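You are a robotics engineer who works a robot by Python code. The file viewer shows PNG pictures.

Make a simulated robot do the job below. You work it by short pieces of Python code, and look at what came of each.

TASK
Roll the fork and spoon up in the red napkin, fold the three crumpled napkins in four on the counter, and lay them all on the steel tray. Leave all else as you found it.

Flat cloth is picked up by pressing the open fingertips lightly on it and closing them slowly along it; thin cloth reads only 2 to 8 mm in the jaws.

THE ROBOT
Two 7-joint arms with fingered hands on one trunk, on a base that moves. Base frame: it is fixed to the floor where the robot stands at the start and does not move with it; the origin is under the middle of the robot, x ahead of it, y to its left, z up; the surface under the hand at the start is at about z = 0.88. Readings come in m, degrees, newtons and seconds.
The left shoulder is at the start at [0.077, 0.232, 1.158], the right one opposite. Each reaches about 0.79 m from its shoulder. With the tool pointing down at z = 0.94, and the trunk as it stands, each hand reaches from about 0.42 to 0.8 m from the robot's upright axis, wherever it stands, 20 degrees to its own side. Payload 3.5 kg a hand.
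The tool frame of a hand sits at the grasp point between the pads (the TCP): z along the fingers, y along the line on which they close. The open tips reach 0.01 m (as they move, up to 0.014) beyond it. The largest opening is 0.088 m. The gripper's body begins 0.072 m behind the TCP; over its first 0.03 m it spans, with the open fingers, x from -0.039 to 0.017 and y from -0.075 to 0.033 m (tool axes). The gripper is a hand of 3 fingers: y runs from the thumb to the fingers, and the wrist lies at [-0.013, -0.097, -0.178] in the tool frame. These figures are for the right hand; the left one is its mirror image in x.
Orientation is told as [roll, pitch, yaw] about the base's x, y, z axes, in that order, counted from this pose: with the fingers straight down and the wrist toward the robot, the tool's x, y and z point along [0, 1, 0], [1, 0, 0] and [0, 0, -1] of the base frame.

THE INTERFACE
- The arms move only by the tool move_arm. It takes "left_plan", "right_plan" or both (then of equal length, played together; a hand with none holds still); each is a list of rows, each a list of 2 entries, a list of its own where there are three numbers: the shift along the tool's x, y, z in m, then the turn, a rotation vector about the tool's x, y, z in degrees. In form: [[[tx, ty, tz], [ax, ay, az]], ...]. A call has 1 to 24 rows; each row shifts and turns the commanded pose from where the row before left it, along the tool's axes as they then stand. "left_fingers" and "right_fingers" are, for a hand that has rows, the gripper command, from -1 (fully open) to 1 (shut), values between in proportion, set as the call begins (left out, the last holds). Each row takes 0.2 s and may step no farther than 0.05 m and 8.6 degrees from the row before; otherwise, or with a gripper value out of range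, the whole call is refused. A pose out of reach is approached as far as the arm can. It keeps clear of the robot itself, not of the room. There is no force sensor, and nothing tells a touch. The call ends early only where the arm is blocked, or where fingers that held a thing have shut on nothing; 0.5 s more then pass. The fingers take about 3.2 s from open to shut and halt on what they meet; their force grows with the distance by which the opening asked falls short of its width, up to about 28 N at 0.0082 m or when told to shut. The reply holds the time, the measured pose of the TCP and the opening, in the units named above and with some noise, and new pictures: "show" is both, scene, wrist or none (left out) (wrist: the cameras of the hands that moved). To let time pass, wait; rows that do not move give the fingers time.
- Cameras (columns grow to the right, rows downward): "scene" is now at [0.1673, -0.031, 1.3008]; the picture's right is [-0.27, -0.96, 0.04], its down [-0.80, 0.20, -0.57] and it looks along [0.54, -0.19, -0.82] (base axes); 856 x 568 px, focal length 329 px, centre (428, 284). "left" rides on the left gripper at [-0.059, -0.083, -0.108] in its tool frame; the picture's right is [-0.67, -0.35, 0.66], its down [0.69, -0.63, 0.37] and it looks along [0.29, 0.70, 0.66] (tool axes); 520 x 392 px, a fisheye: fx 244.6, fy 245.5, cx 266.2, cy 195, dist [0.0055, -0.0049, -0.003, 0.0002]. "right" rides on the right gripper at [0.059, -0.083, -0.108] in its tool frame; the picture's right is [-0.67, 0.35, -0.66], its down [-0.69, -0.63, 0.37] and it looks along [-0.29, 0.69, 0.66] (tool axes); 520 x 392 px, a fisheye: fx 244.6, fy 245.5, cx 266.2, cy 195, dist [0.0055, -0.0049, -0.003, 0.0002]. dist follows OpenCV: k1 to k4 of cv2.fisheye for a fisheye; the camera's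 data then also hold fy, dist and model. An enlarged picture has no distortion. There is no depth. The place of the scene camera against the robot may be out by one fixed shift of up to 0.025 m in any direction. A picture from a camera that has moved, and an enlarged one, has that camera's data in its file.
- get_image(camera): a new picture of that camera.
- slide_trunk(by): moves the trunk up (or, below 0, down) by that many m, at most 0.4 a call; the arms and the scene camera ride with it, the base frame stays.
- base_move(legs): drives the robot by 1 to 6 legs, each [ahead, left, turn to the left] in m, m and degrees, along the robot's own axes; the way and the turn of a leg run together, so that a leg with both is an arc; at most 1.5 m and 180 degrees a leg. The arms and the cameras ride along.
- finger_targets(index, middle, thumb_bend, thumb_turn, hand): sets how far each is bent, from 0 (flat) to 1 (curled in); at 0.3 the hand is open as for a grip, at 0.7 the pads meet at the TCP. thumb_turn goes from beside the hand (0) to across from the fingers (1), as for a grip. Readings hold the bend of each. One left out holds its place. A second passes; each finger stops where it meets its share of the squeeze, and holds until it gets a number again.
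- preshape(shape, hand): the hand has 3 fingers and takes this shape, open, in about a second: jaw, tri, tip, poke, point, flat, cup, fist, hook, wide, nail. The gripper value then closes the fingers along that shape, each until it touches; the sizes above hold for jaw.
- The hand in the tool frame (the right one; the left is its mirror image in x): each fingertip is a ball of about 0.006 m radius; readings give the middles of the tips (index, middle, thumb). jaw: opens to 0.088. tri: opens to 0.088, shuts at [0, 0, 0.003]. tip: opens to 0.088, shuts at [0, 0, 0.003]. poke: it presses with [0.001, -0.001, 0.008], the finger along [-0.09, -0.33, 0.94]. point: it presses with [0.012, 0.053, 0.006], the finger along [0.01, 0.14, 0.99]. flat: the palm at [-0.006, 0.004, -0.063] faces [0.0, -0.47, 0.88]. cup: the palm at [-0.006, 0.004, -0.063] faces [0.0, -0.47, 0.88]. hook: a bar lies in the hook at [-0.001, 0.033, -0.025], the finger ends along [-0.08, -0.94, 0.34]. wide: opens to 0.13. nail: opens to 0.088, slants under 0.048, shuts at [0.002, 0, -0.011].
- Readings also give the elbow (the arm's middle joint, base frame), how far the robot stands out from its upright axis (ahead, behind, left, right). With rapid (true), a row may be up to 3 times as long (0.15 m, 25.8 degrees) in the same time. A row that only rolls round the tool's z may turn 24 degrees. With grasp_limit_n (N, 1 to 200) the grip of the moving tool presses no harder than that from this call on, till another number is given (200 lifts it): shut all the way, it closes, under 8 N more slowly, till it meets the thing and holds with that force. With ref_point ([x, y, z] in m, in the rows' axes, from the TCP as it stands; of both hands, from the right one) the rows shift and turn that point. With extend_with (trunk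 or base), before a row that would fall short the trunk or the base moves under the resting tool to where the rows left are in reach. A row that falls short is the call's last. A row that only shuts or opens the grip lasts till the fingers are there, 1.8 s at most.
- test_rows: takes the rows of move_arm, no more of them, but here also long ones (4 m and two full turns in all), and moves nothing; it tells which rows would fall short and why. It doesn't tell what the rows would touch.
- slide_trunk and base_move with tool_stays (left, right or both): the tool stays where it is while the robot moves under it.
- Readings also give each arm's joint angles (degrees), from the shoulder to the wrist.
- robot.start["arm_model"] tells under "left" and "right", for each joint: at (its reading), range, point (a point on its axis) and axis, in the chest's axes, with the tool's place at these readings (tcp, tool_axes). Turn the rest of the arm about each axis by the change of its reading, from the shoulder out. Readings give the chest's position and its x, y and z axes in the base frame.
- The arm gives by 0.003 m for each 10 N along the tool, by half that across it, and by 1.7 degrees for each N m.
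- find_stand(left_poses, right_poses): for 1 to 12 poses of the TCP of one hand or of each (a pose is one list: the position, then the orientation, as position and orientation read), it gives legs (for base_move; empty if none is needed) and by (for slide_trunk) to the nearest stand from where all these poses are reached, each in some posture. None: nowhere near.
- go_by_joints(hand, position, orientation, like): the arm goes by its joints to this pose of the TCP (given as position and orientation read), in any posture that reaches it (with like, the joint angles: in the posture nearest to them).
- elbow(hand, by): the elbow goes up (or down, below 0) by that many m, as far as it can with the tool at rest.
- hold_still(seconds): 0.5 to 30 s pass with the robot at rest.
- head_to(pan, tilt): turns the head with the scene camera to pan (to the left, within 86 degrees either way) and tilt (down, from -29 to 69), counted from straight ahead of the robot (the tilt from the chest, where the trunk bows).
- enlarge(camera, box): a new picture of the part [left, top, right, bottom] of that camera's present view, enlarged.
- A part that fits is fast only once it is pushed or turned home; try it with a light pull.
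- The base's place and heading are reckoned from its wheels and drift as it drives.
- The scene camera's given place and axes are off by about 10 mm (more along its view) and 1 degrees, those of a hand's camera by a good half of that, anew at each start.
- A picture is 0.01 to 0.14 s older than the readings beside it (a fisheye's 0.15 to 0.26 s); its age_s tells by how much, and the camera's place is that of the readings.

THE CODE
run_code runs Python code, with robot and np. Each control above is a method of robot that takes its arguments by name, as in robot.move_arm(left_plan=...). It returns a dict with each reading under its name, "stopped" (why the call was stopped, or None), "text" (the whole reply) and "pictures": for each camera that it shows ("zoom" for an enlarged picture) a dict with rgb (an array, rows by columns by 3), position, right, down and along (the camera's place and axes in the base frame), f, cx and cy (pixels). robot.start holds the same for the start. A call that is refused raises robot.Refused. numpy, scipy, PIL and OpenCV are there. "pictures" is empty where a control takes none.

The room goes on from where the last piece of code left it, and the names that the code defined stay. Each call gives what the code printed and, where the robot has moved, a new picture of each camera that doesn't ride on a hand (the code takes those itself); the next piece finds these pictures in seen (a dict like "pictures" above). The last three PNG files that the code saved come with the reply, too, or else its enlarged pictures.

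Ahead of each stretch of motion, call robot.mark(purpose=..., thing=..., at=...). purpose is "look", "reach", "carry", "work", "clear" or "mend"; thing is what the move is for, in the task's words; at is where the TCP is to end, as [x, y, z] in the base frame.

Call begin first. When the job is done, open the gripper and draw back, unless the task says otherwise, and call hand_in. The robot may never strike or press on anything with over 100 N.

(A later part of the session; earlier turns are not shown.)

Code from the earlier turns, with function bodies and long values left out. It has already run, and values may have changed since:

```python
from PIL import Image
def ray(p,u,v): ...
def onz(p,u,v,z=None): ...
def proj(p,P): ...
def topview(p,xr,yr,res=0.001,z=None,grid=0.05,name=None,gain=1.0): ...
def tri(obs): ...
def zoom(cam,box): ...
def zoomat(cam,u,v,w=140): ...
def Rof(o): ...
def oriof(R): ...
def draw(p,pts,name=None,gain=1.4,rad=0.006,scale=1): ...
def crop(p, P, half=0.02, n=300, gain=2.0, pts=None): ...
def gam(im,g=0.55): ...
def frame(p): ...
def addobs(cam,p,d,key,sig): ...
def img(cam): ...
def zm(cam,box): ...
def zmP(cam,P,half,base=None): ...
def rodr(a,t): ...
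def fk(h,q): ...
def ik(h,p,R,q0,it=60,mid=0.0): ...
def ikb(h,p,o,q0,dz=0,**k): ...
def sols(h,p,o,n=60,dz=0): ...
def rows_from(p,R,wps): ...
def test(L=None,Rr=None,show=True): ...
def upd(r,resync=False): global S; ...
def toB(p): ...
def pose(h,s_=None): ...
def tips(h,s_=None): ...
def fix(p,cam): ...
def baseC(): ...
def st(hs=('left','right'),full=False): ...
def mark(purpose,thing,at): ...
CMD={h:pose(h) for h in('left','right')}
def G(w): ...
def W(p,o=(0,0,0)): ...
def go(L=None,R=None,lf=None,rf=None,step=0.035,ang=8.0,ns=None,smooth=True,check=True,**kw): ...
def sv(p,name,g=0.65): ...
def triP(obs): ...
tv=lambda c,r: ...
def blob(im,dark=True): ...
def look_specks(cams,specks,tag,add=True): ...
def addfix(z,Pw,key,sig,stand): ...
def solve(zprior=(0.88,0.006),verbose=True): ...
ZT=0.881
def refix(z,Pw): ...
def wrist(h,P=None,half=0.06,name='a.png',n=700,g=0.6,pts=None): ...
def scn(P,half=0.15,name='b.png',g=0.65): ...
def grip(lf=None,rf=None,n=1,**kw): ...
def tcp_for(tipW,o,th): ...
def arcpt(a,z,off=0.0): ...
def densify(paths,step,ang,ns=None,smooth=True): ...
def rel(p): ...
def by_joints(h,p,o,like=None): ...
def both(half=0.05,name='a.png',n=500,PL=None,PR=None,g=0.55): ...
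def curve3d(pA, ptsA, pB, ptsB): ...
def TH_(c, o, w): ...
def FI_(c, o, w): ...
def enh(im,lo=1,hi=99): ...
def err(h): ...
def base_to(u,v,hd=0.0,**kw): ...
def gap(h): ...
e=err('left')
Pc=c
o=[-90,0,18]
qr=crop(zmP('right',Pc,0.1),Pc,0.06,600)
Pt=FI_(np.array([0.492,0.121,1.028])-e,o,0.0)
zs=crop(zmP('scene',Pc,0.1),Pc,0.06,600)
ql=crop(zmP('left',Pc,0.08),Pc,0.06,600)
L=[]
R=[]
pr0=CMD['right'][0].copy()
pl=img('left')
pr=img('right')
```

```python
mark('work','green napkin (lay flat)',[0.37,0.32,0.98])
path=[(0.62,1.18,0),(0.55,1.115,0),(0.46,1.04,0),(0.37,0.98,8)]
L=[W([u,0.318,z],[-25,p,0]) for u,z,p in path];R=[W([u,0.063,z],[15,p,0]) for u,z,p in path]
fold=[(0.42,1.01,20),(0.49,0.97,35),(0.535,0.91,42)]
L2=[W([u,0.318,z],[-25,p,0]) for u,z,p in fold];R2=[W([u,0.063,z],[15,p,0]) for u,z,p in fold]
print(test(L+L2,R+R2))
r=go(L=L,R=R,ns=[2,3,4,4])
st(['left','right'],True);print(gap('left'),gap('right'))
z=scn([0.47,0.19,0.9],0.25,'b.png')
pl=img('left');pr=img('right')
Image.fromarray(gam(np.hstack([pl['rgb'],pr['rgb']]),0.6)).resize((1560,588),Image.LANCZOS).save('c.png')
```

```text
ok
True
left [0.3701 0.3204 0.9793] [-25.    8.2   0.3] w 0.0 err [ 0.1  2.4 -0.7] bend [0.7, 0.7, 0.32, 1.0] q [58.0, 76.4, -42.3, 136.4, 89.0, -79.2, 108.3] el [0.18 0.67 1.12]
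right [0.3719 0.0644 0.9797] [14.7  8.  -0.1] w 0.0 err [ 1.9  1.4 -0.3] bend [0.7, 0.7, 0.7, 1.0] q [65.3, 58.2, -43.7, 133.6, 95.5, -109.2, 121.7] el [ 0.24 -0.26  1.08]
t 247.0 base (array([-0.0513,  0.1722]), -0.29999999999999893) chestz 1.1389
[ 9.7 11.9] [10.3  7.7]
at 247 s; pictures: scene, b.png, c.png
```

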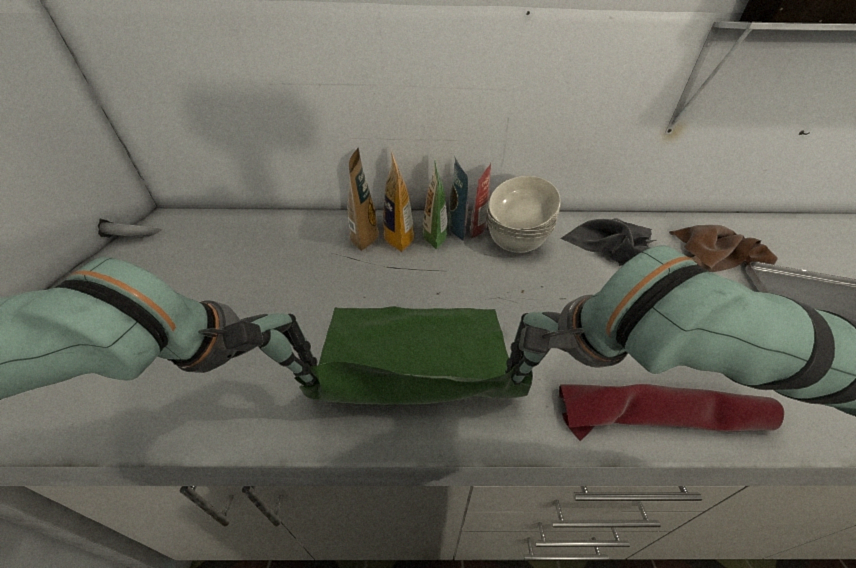

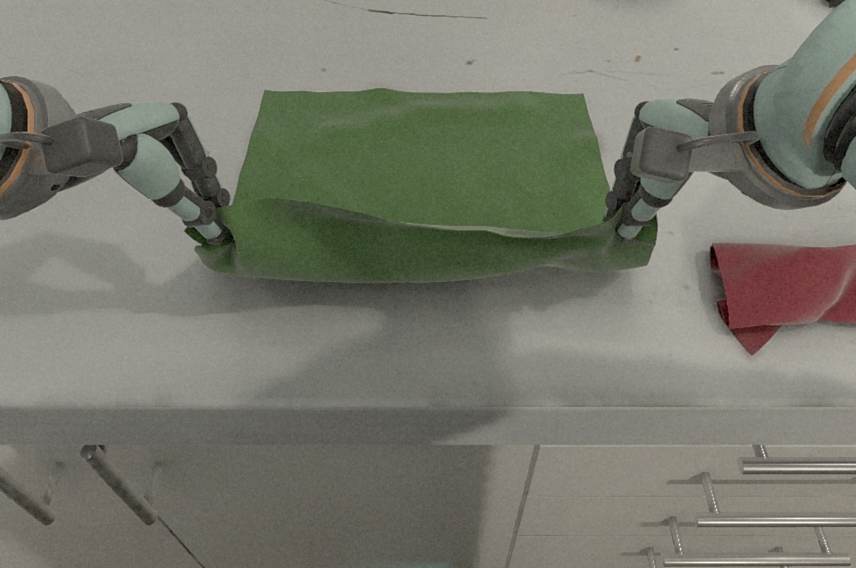

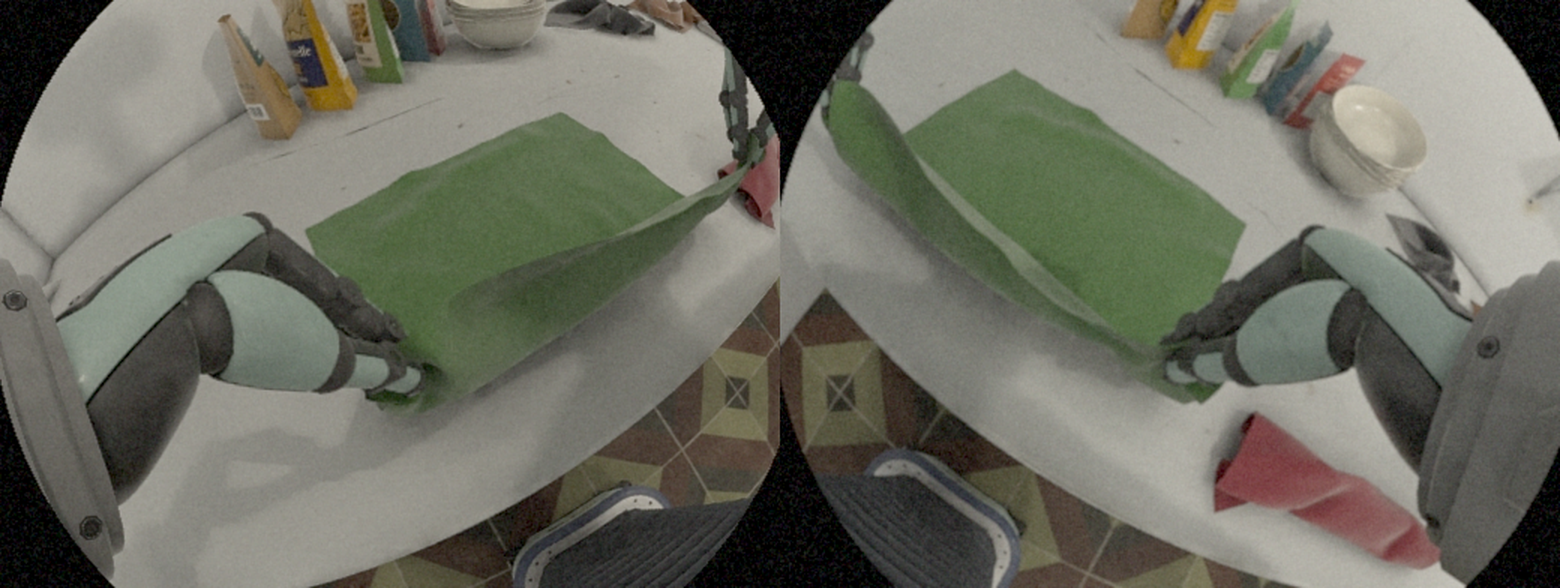

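```python
DL=onz(z,264,91,ZT+0.002);DR=onz(z,583,94,ZT+0.002);print(DL,DR,np.linalg.norm(DL-DR))
print(onz(pl,306/1.5,230/1.5,ZT+.002),onz(pl,560/1.5,113/1.5,ZT+.002),onz(pr,(1015-780)/1.5,70/1.5,ZT+.002),onz(pr,(1245-780)/1.5,225/1.5,ZT+.002))
for uu in (0.56,0.58):
  for pt in (30,40,50):
    fold=[(0.43,1.01,20),(0.51,0.97,30),(uu,0.905,pt),(uu+0.035,0.93,pt-8)]
    print(uu,pt,test([W([u,0.318,z_],[-28,p,0]) for u,z_,p in fold],[W([u,0.063,z_],[20,p,0]) for u,z_,p in fold],show=False))
ql,qr=both(0.05,'a.png',600)
```

```text
[0.5902 0.3547 0.883 ] [0.5917 0.0449 0.883 ] 0.30975272583057883
[0.5841 0.3531 0.883 ] [0.5842 0.0491 0.883 ] [0.5855 0.3532 0.883 ] [0.5853 0.0466 0.883 ]
0.56 30 True
0.56 40 True
0.56 50 False
0.58 30 True
0.58 40 False
0.58 50 False
at 247 s; pictures: scene, a.png
```

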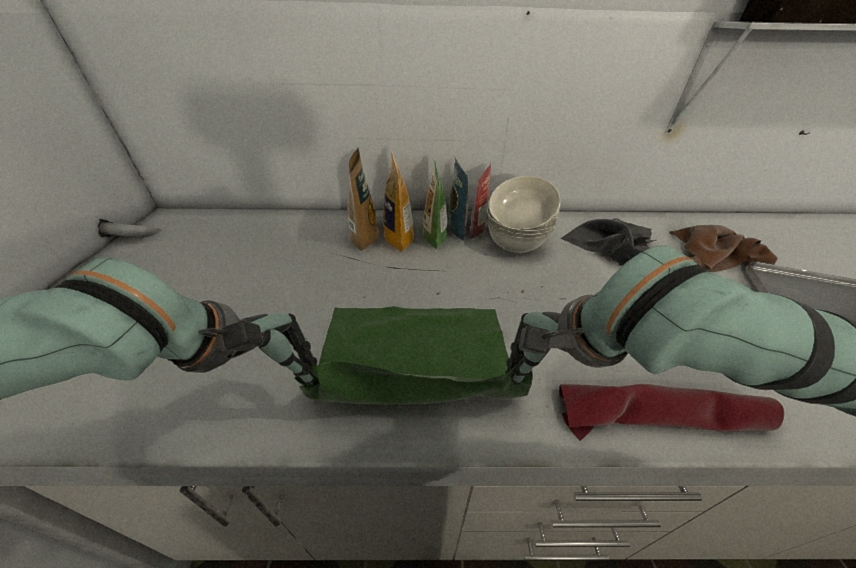

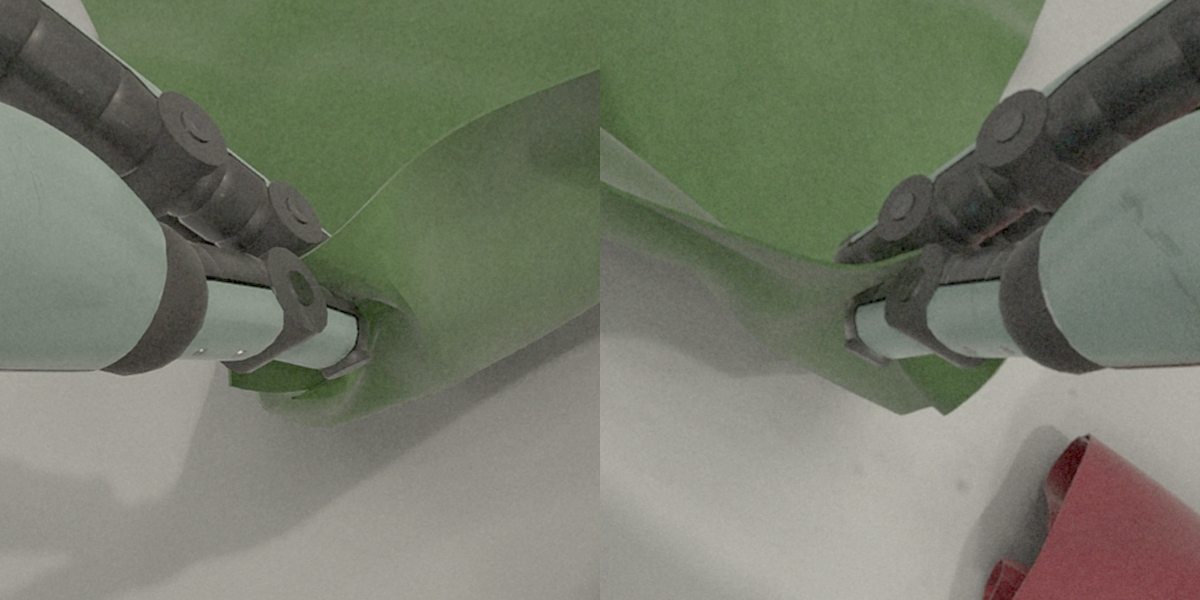

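```python
mark('work','green napkin (first fold)',[0.563,0.33,0.903])
eL_,eR_=err('left'),err('right')
fold=[(0.43,0.99,20),(0.51,0.96,30),(0.563,0.905,38)]
L=[W(np.array([u,0.330,z_])-eL_,[-28,p,0]) for u,z_,p in fold];R=[W(np.array([u,0.069,z_])-eR_,[20,p,0]) for u,z_,p in fold]
r=go(L=L,R=R,ns=[3,4,4])
st(['left','right']);print(gap('left'),gap('right'),tips('left'),tips('right'))
z=scn([0.52,0.2,0.89],0.22,'b.png')
ql,qr=both(0.06,'c.png',600)
```

```text
left [0.563  0.3299 0.9053] [-27.9  38.    0. ] w 0.0 err [ 0.1  2.3 -0.4] bend [0.71, 0.7, 0.32, 1.0]
right [0.5633 0.0697 0.9056] [19.8 37.9 -0.2] w 0.0 err [2.2 2.1 0.3] bend [0.7, 0.7, 0.7, 1.0]
t 249.9 base (array([-0.0513,  0.1722]), -0.29999999999999893) chestz 1.1389
[8.6 9.3] [10.7  8.8] [[0.5625 0.3248 0.9052]
 [0.5615 0.3342 0.8981]
 [0.556  0.3303 0.9047]] [[0.5643 0.0776 0.9049]
 [0.5594 0.0654 0.8984]
 [0.5575 0.0694 0.9059]]
at 250 s; pictures: scene, b.png, c.png
```

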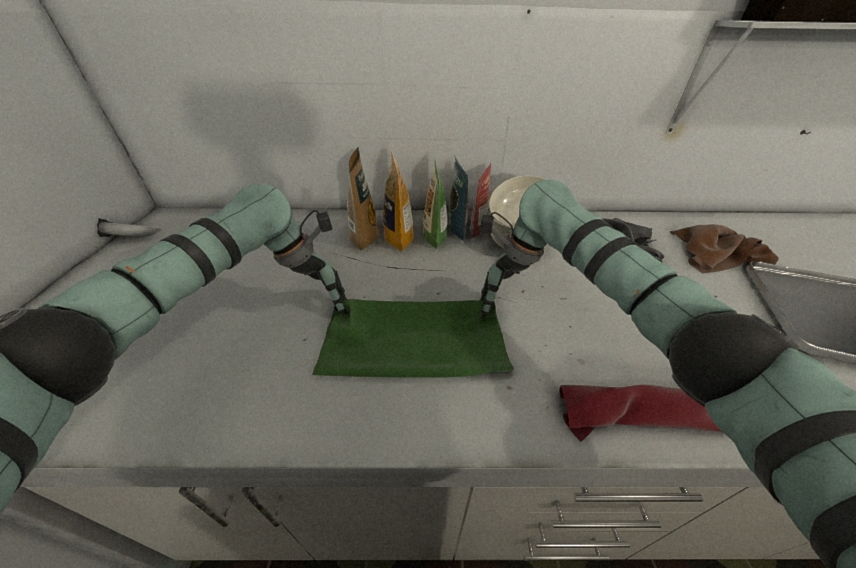

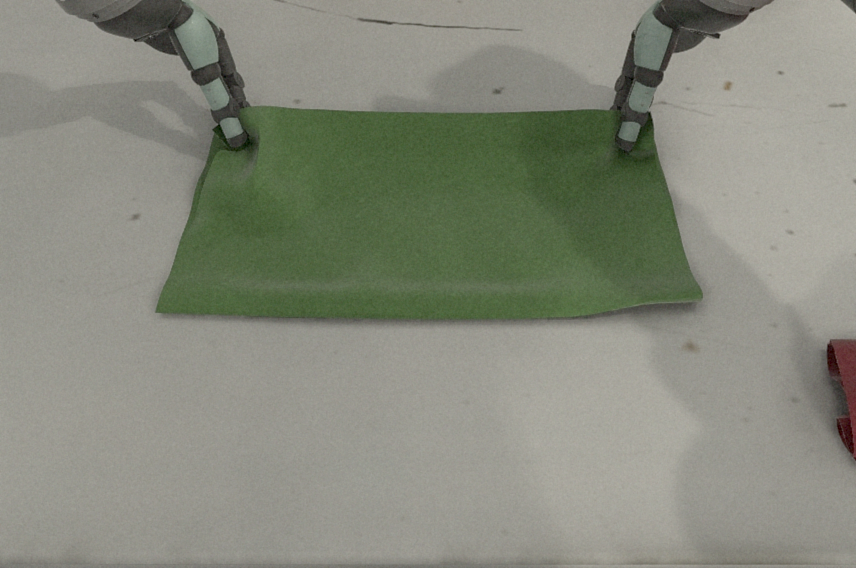

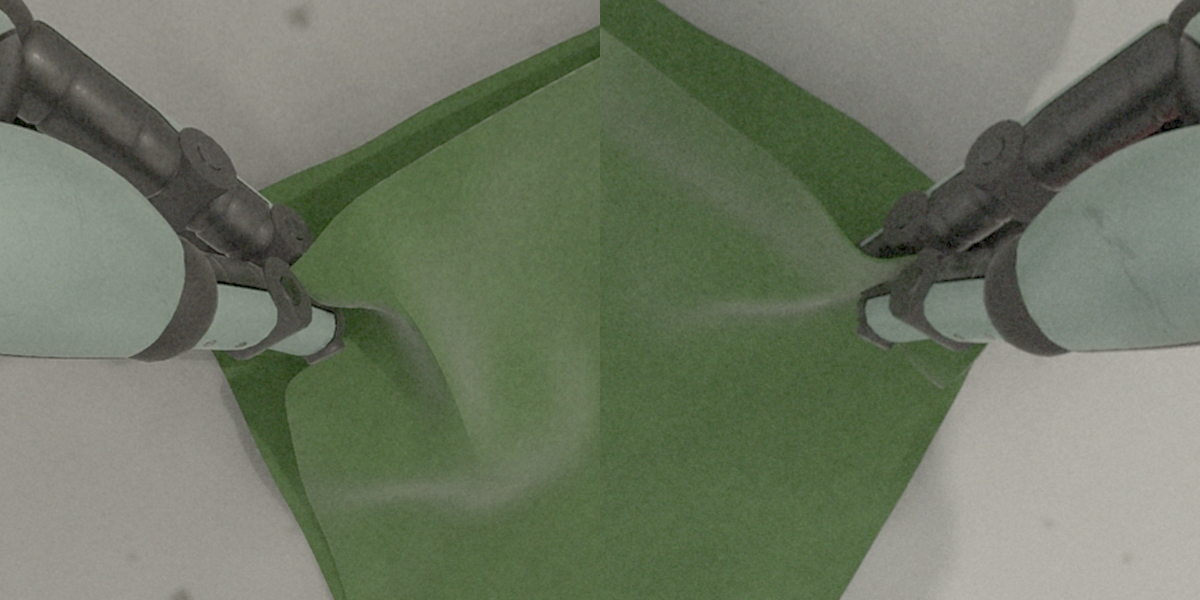

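```python
mark('clear','green napkin',[0.60,0.34,0.96])
pL=CMD['left'][0].copy();pR=CMD['right'][0].copy()
L=[W(pL+[0.004,0.001,0.002],[-28,38,0]),W(pL+[0.03,0.02,0.008],[-28,34,0]),W(pL+[0.04,0.02,0.06],[-15,15,-15])]
R=[W(pR+[0.004,-0.001,0.002],[20,38,0]),W(pR+[0.03,-0.02,0.008],[20,34,0]),W(pR+[0.035,-0.03,0.06],[10,15,15])]
print(test(L,R))
r=go(L=L,R=R,lf=G(0.018),rf=G(0.018),ns=[4,3,3])
z=scn([0.52,0.2,0.89],0.22,'b.png')
topview(z,(0.40,0.64),(0.0,0.40),0.0005,name='c.png',gain=1.5);
```

```text
ok
True
at 254 s; pictures: scene, b.png, c.png
```

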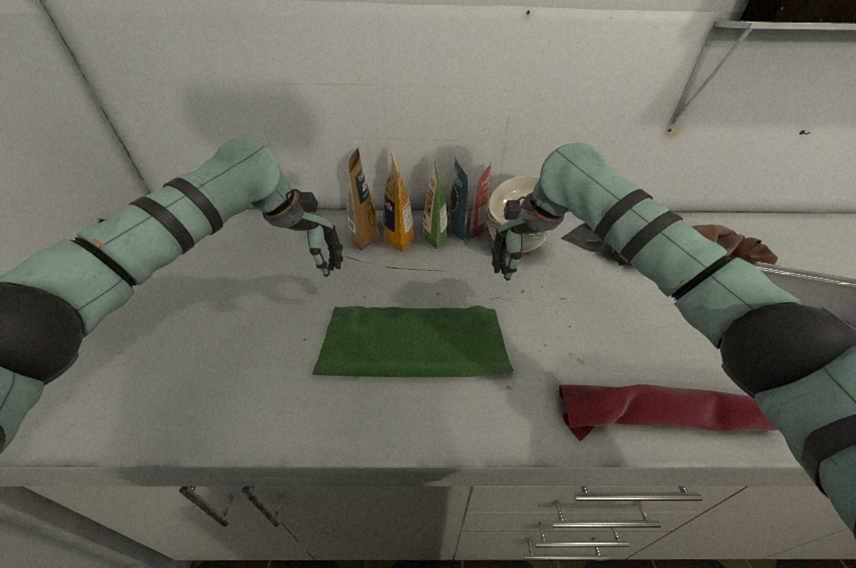

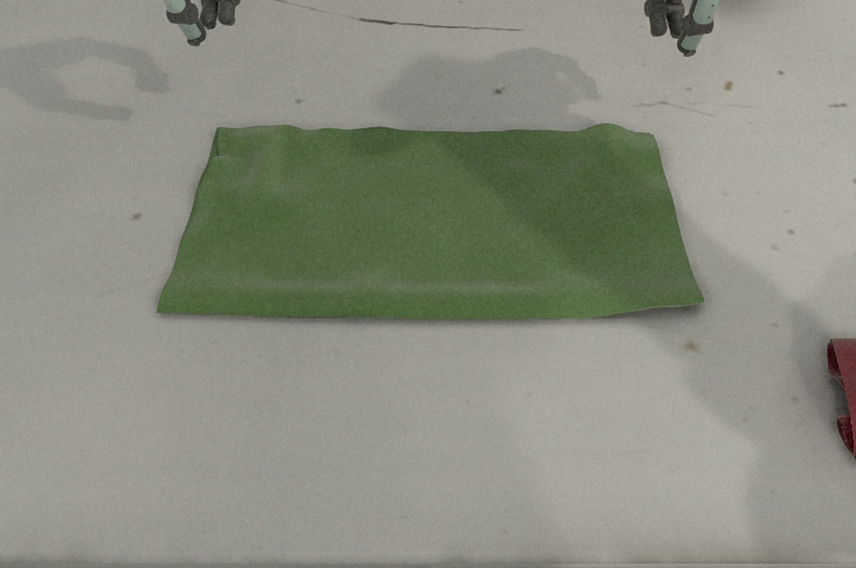

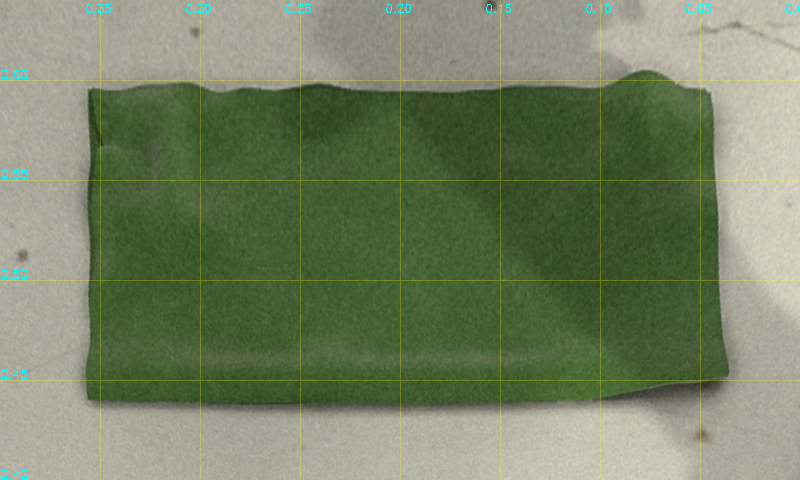

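```python
def seqL(u,v0=0.066): return [W([0.58,0.22,0.96],[-5,5,-55]),W([u,v0,0.93],[0,0,-90]),W([u,v0,0.889],[0,0,-90]),W([u,0.14,0.99],[0,-5,-90]),W([u,0.24,0.97],[0,-15,-90]),W([u,0.31,0.905],[0,-22,-90]),W([u,0.37,0.905],[0,-10,-90])]
def seqR(u,v0=0.066): return [W([0.50,0.02,0.96],[5,5,60]),W([u,v0,0.93],[0,0,90]),W([u,v0,0.889],[0,0,90]),W([u,0.14,0.99],[0,5,90]),W([u,0.24,0.97],[0,15,90]),W([u,0.31,0.905],[0,25,90]),W([u,0.37,0.905],[0,10,90])]
print(test(seqL(0.567),seqR(0.46)))
print(test(seqL(0.46),seqR(0.567)))
q,_=wrist('right',P=[0.51,0.06,0.885],half=0.1,name='a.png')
pl=img('left');pr=img('right')
Image.fromarray(gam(np.hstack([pl['rgb'],pr['rgb']]),0.6)).resize((1560,588),Image.LANCZOS).save('c.png')
```

```text
left hand would fall short: row 2, 3, 4 (row 2: the arm is stretched; short by 0.028 m and 6.0 degrees; another posture of the arm reaches the last pose; with extend_with the robot looks for a place from which the rows are in reach)
False
right hand would fall short: row 5, 6, 7 (row 5: the arm is stretched; short by 0.043 m and 4.0 degrees; no clear posture reaches the last pose from here; it does with the base 0.1 m ahead and 0.0 to the left and the trunk moved by -0.15; with extend_with the robot looks for a place from which the rows are in reach)
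False
at 254 s; pictures: scene, a.png, c.png
```

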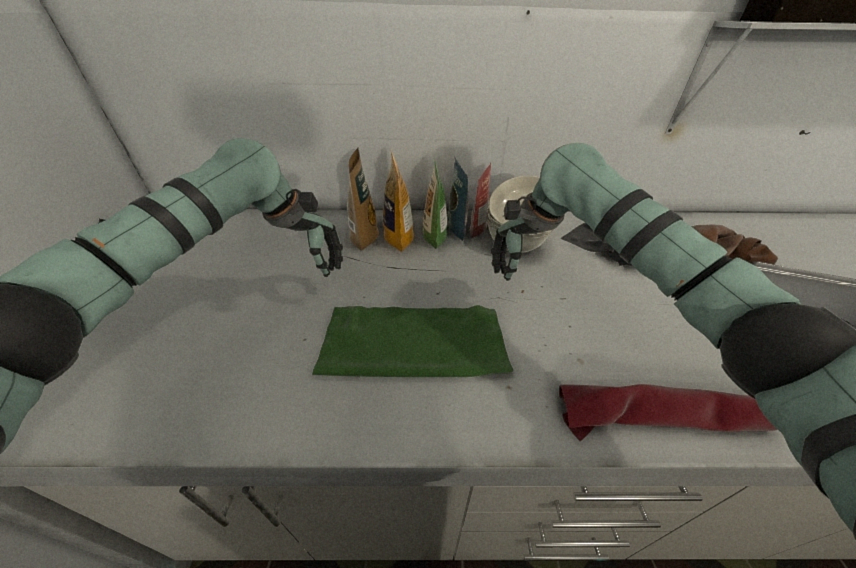

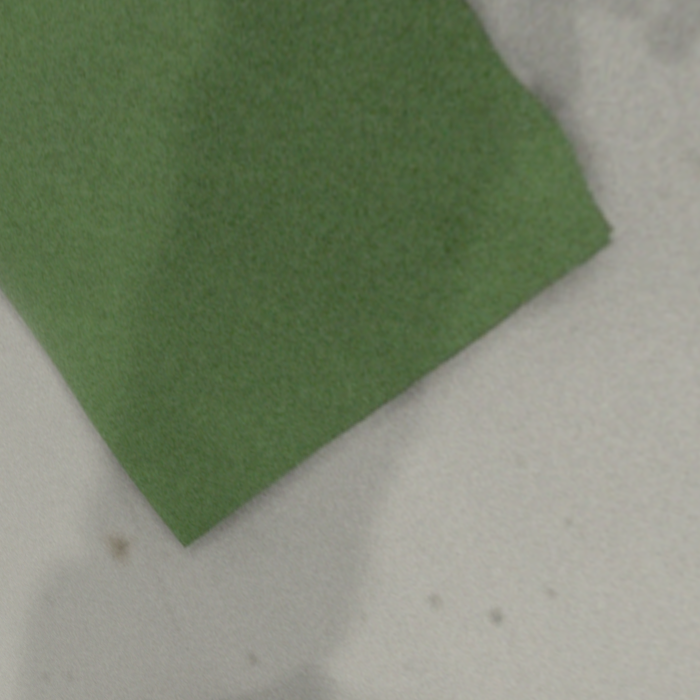

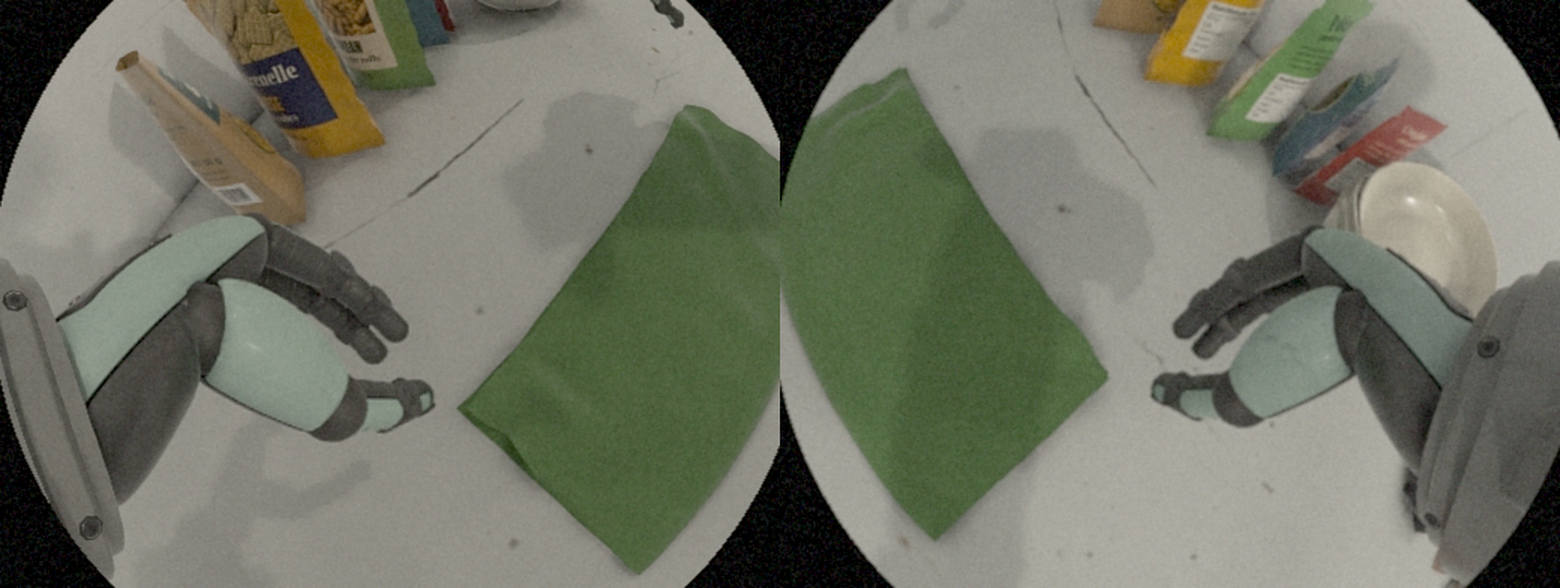

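```python
print(tri([(z,703,300),(q,186,547)]));print(tri([(z,653,135),(q,611,237)]))
print(curve3d(q,[(240,505),(300,462),(360,420),(420,380),(480,335),(540,290)],z,[(703,300),(690,262),(680,225),(668,190),(660,160),(653,135)]))
print(tri([(z,217,128),(pl,458/1.5,408/1.5)]),tri([(z,157,311),(pl,638/1.5,574/1.5)]))
z2=scn([0.49,0.06,0.885],0.07,'b.png',0.5)
```

```text
(array([0.4423, 0.04  , 0.8967]), array([0.001, 0.001]))
(array([0.5874, 0.0469, 0.8864]), array([0.0003, 0.0003]))
[[0.4592 0.0398 0.889  0.    ]
 [0.4803 0.0407 0.8865 0.    ]
 [0.5017 0.0418 0.8873 0.    ]
 [0.522  0.0416 0.8824 0.    ]
 [0.5434 0.0433 0.8819 0.    ]
 [0.5638 0.0453 0.8855 0.    ]]
(array([0.587 , 0.3529, 0.8882]), array([0.0001, 0.0001])) (array([0.437, 0.354, 0.887]), array([0.0005, 0.0005]))
at 254 s; pictures: b.png
```

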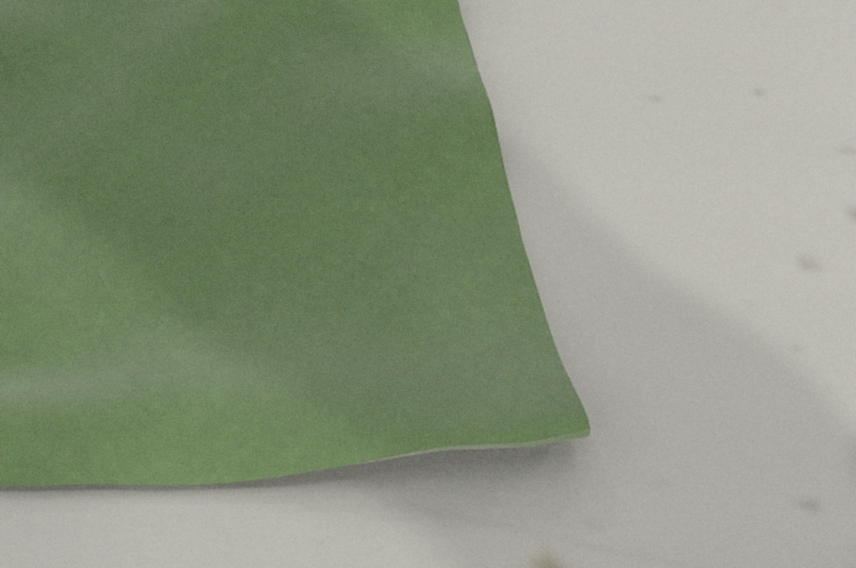

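```python
mark('reach','green napkin (right end)',[0.567,0.066,0.92])
r=base_to(0.0,0.15);print(baseC())
print(test(seqL(0.567),seqR(0.46)))
```

```text
(array([-0.0011,  0.1496]), 0.0)
ok
True
at 255 s; pictures: scene
```

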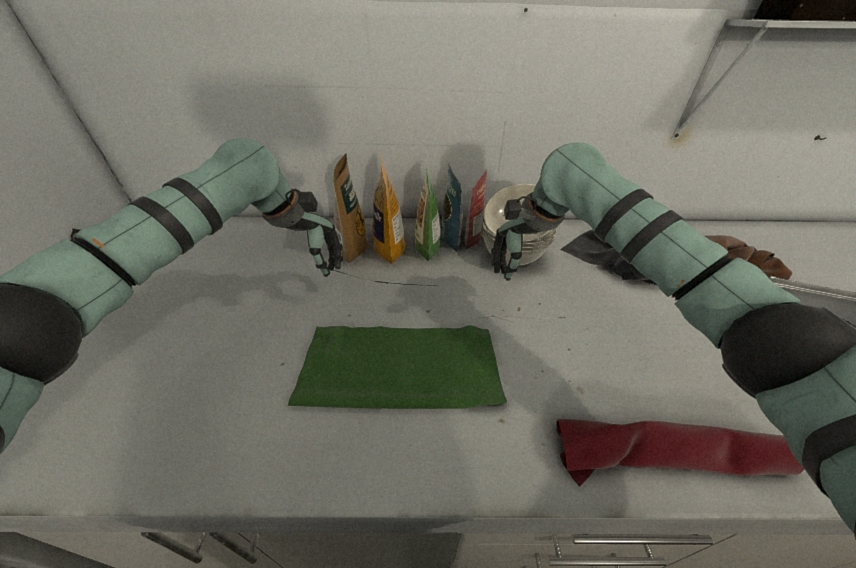

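```python
L=[W([0.60,0.21,0.955],[-5,5,-55]),W([0.567,0.062,0.915],[0,0,-90])]
R=[W([0.52,0.02,0.96],[5,5,60]),W([0.462,0.056,0.92],[0,0,90])]
r=go(L=L,R=R,lf=G(0.038),rf=G(0.038),ns=[6,6])
st(['left','right'],True);print(tips('left'),tips('right'))
ql,qr=both(0.07,'c.png',600,PL=[0.567,0.062,0.89],PR=[0.462,0.058,0.89])
z=scn([0.52,0.15,0.885],0.2,'b.png')
```

```text
left [0.5657 0.0615 0.9148] [  0.1   0.1 -90.1] w 0.0362 err [-1.3 -0.5 -0.2] bend [0.53, 0.52, 0.54, 1.0] q [81.0, 12.8, -45.7, 53.6, 108.1, -85.7, -19.5] el [0.36 0.35 1.06]
right [0.4601 0.0552 0.9202] [-0.3  0.  90. ] w 0.0374 err [-1.9 -0.8  0.2] bend [0.53, 0.52, 0.53, 1.0] q [52.8, 42.2, -30.6, 105.7, 114.9, -100.0, -2.2] el [ 0.29 -0.24  1.  ]
t 258.7 base (array([-0.0014,  0.1496]), 0.0) chestz 1.1382
[[0.5611 0.0363 0.912 ]
 [0.576  0.0365 0.9114]
 [0.5654 0.0875 0.9125]] [[0.4547 0.0806 0.9174]
 [0.4693 0.0799 0.9176]
 [0.4598 0.0296 0.9187]]
at 259 s; pictures: scene, c.png, b.png
```

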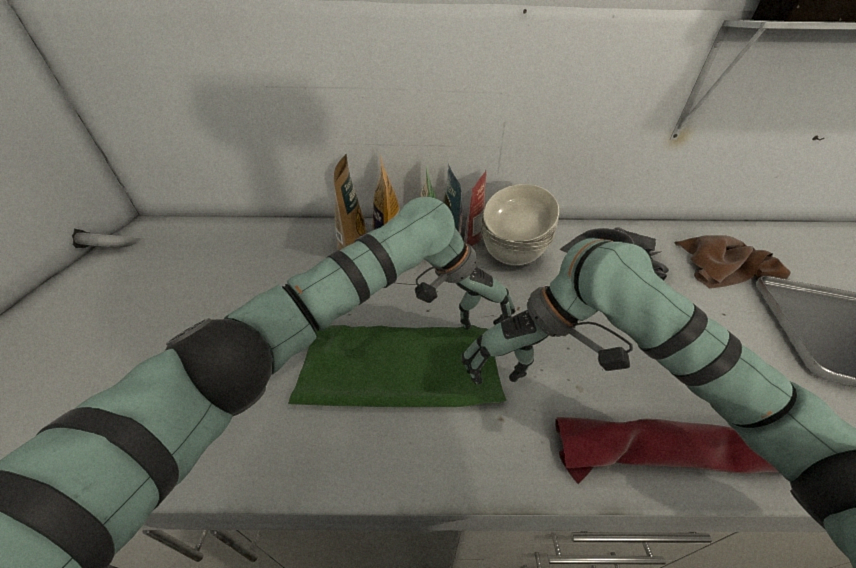

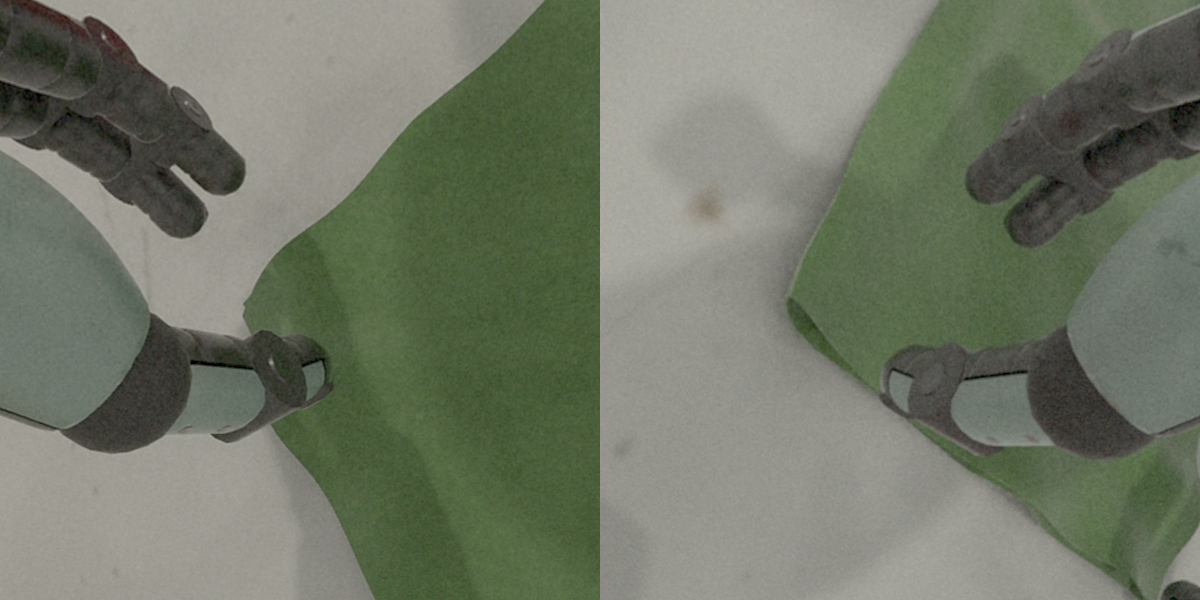

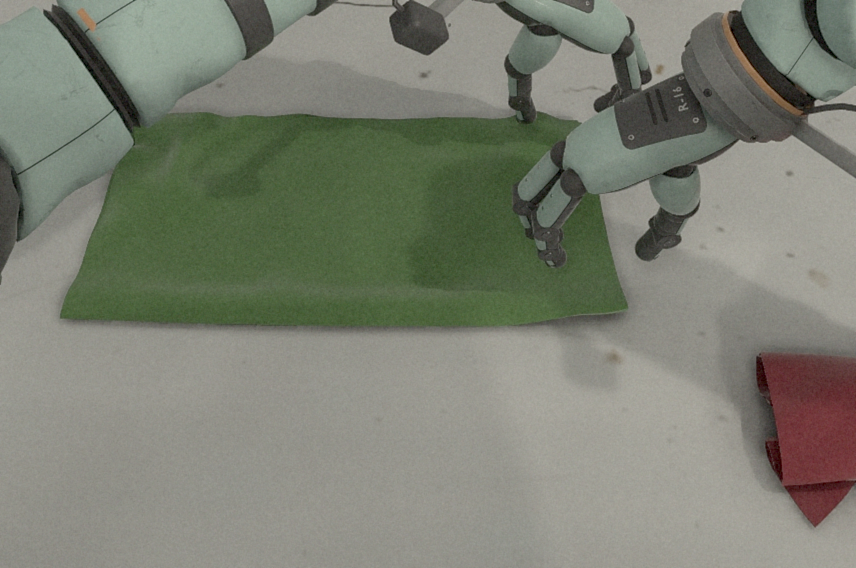

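```python
print(onz(ql,245,305,0.886),onz(ql,330,210,0.886),onz(ql,420,115,0.886))
print(tri([(qr,188,300),(z,627,309)]),onz(qr,290,400,0.885),onz(qr,400,485,0.885),onz(qr,540,598,0.885))
print(onz(z,61,318,0.887),onz(z,135,127,0.887))
```

```text
[0.5834 0.0497 0.886 ] [0.5506 0.046  0.886 ] [0.5206 0.0438 0.886 ]
(array([0.4416, 0.0394, 0.8918]), array([0.0031, 0.0031])) [0.4746 0.039  0.885 ] [0.514 0.041 0.885] [0.5758 0.0429 0.885 ]
[0.437  0.3528 0.887 ] [0.5777 0.3501 0.887 ]
at 259 s; pictures: none, as the robot has not moved
```

```python
eL_,eR_=err('left'),err('right')
r=go(L=[W(np.array([0.563,0.064,0.890])-eL_,[0,4,-90])],R=[W(np.array([0.462,0.057,0.890])-eR_,[0,-4,90])],ns=[4])
st(['left','right']);print(tips('left'),tips('right'))
r=go(L=[W(np.array([0.563,0.079,0.8905])-eL_,[0,2,-90])],R=[W(np.array([0.462,0.072,0.8905])-eR_,[0,-2,90])],lf=1,rf=1,ns=[7],smooth=False,grasp_limit_n=15)
r=grip(lf=1,rf=1)
st(['left','right']);print(gap('left'),gap('right'))
ql,qr=both(0.06,'c.png',600)
z=scn([0.52,0.12,0.885],0.14,'b.png')
```

```text
left [0.5623 0.0636 0.8912] [  0.3   3.8 -90.1] w 0.0364 err [-2.  -0.9  1. ] bend [0.53, 0.53, 0.54, 1.0]
right [0.4618 0.057  0.8916] [ 0.  -3.8 90. ] w 0.0376 err [-2.1 -0.8  1.8] bend [0.53, 0.52, 0.52, 1.0]
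t 259.9 base (array([-0.0013,  0.1497]), 0.0) chestz 1.1385
[[0.5577 0.0387 0.8868]
 [0.5726 0.0389 0.8862]
 [0.5621 0.0897 0.8906]] [[0.4564 0.0825 0.8905]
 [0.471  0.0818 0.8906]
 [0.4634 0.0319 0.8876]]
left [0.5629 0.079  0.8915] [  0.1   2.3 -90. ] w 0.0 err [-1.4 -0.5  0.8] bend [0.68, 0.7, 0.7, 1.0]
right [0.4627 0.0719 0.8916] [ 0.  -1.9 89.9] w 0.0 err [-1.2 -0.9  1.3] bend [0.71, 0.71, 0.7, 1.0]
t 262.5 base (array([-0.0013,  0.1497]), 0.0) chestz 1.1383
[12.4 12.7] [11.3 12. ]
at 263 s; pictures: scene, c.png, b.png
```

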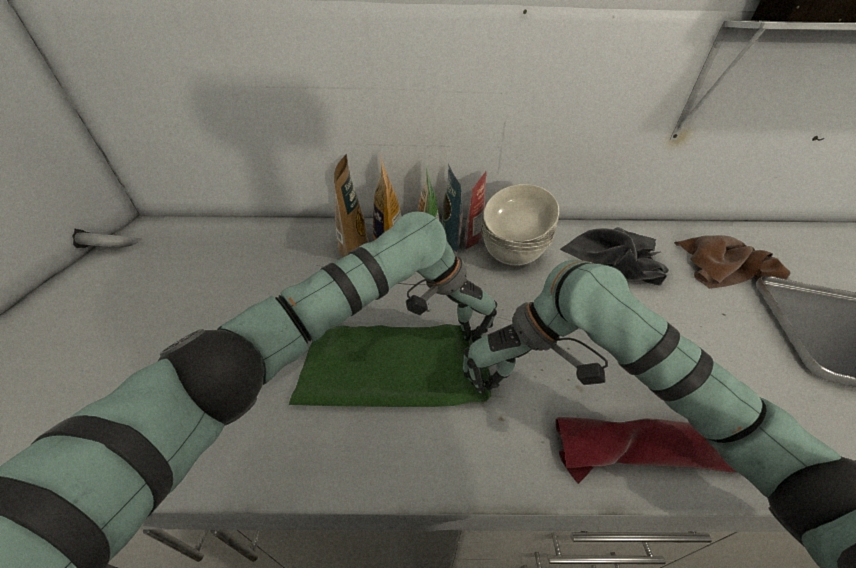

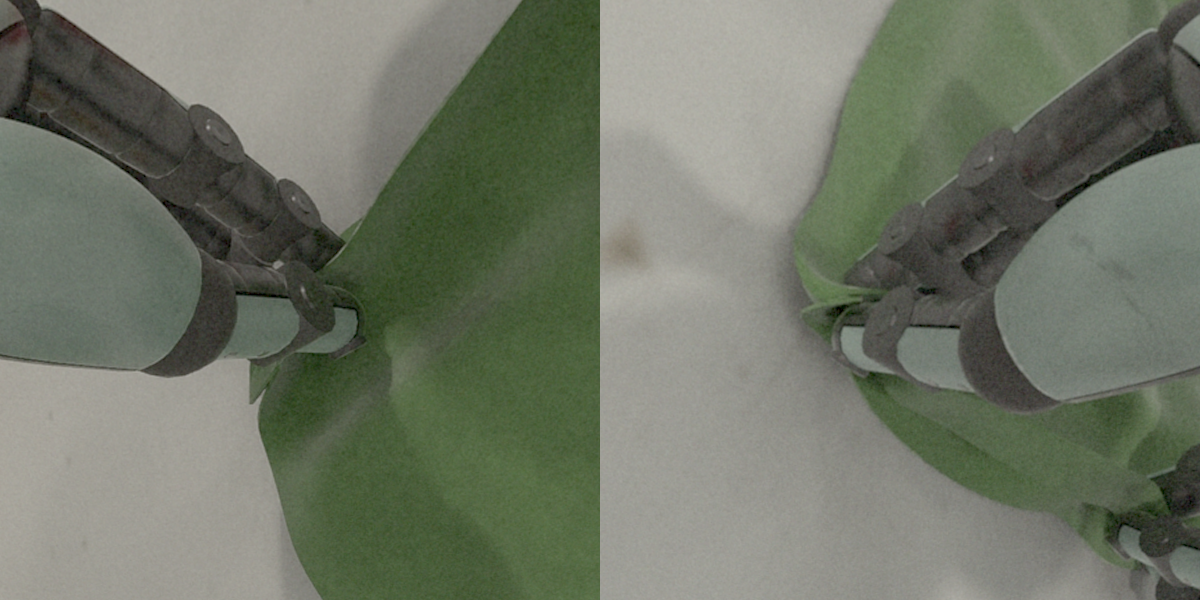

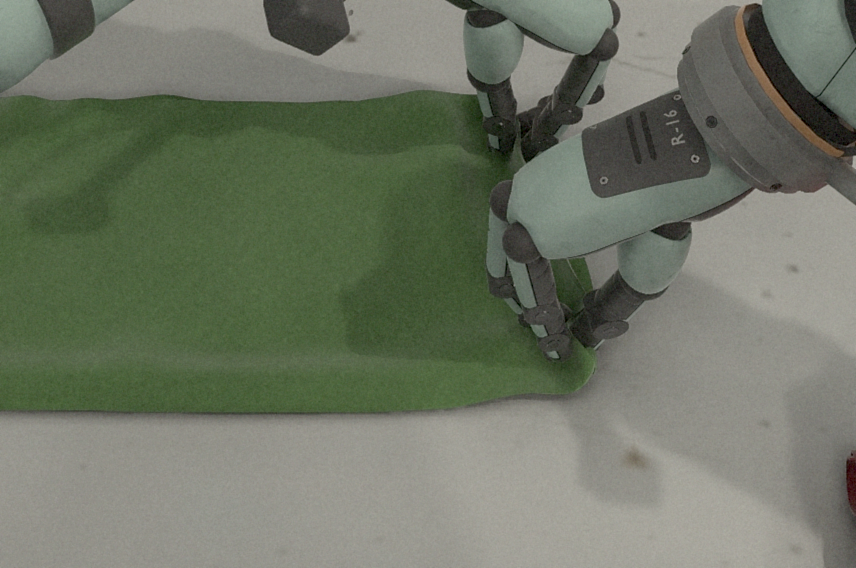

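```python
mark('work','green napkin (second fold)',[0.563,0.32,0.905])
r=go(L=[W(np.array([0.563,0.10,0.95])-eL_,[0,0,-90])],R=[W(np.array([0.462,0.093,0.95])-eR_,[0,0,90])],ns=[5])
print(gap('left'),gap('right'))
ql,qr=both(0.09,'c.png',600)
z=scn([0.52,0.12,0.9],0.14,'b.png')
```

```text
[10.2 12.1] [11.3 12.1]
at 265 s; pictures: scene, c.png, b.png
```

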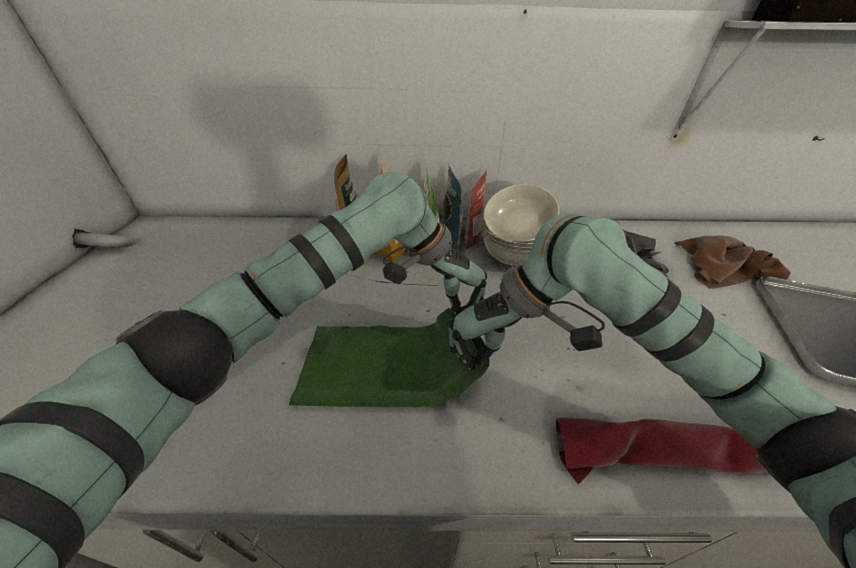

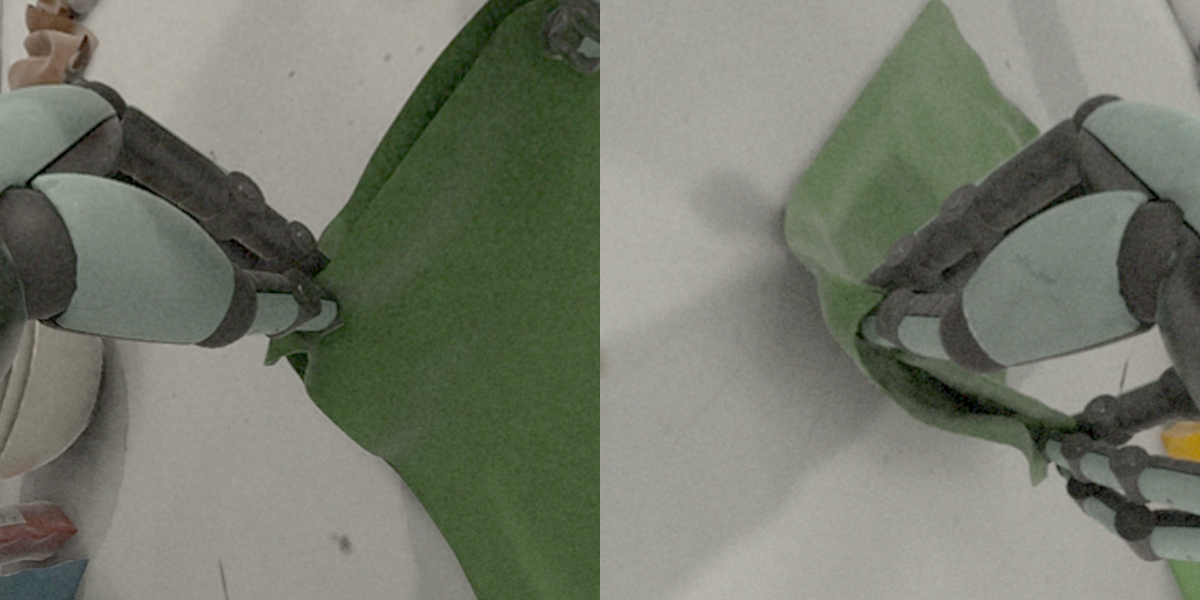

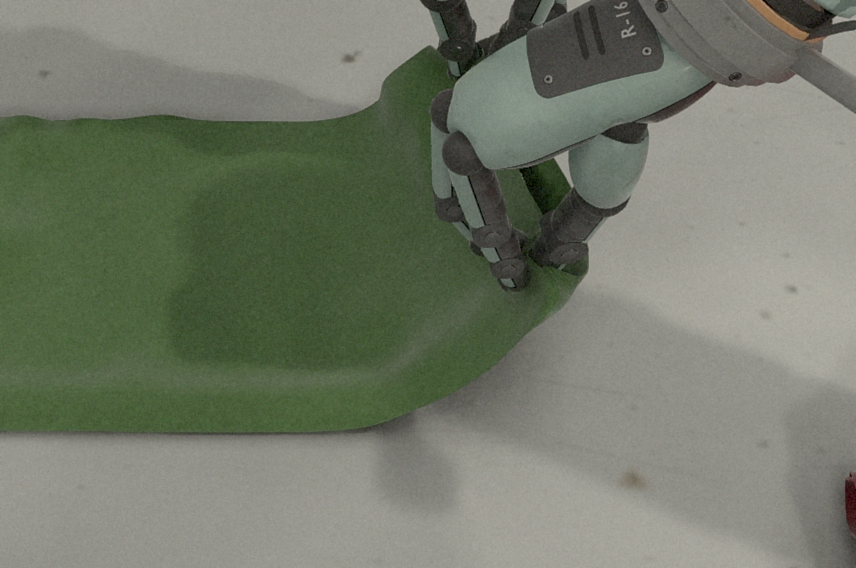

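```python
path=[(0.17,0.968,8),(0.25,0.955,18),(0.316,0.908,26)]
L=[W(np.array([0.564,v+0.002,z_])-eL_,[0,-p*0.85,-90]) for v,z_,p in path];R=[W(np.array([0.459,v-0.002,z_])-eR_,[0,p*1.15,90]) for v,z_,p in path]
r=go(L=L,R=R,ns=[4,4,4])
st(['left','right']);print(gap('left'),gap('right'))
ql,qr=both(0.08,'c.png',600)
z=scn([0.52,0.27,0.89],0.14,'b.png')
```

```text
left [0.5628 0.3201 0.9079] [  0.2 -22.2 -90.2] w 0.0 err [-2.5  1.6 -0.3] bend [0.68, 0.71, 0.7, 1.0]
right [0.46   0.316  0.9077] [-0.2 30.1 90.1] w 0.0 err [-0.9  1.2 -0.1] bend [0.71, 0.71, 0.7, 1.0]
t 270.1 base (array([-0.0014,  0.1496]), 0.0) chestz 1.1384
[ 9.3 12.5] [10.4 10.6]
at 271 s; pictures: scene, c.png, b.png
```

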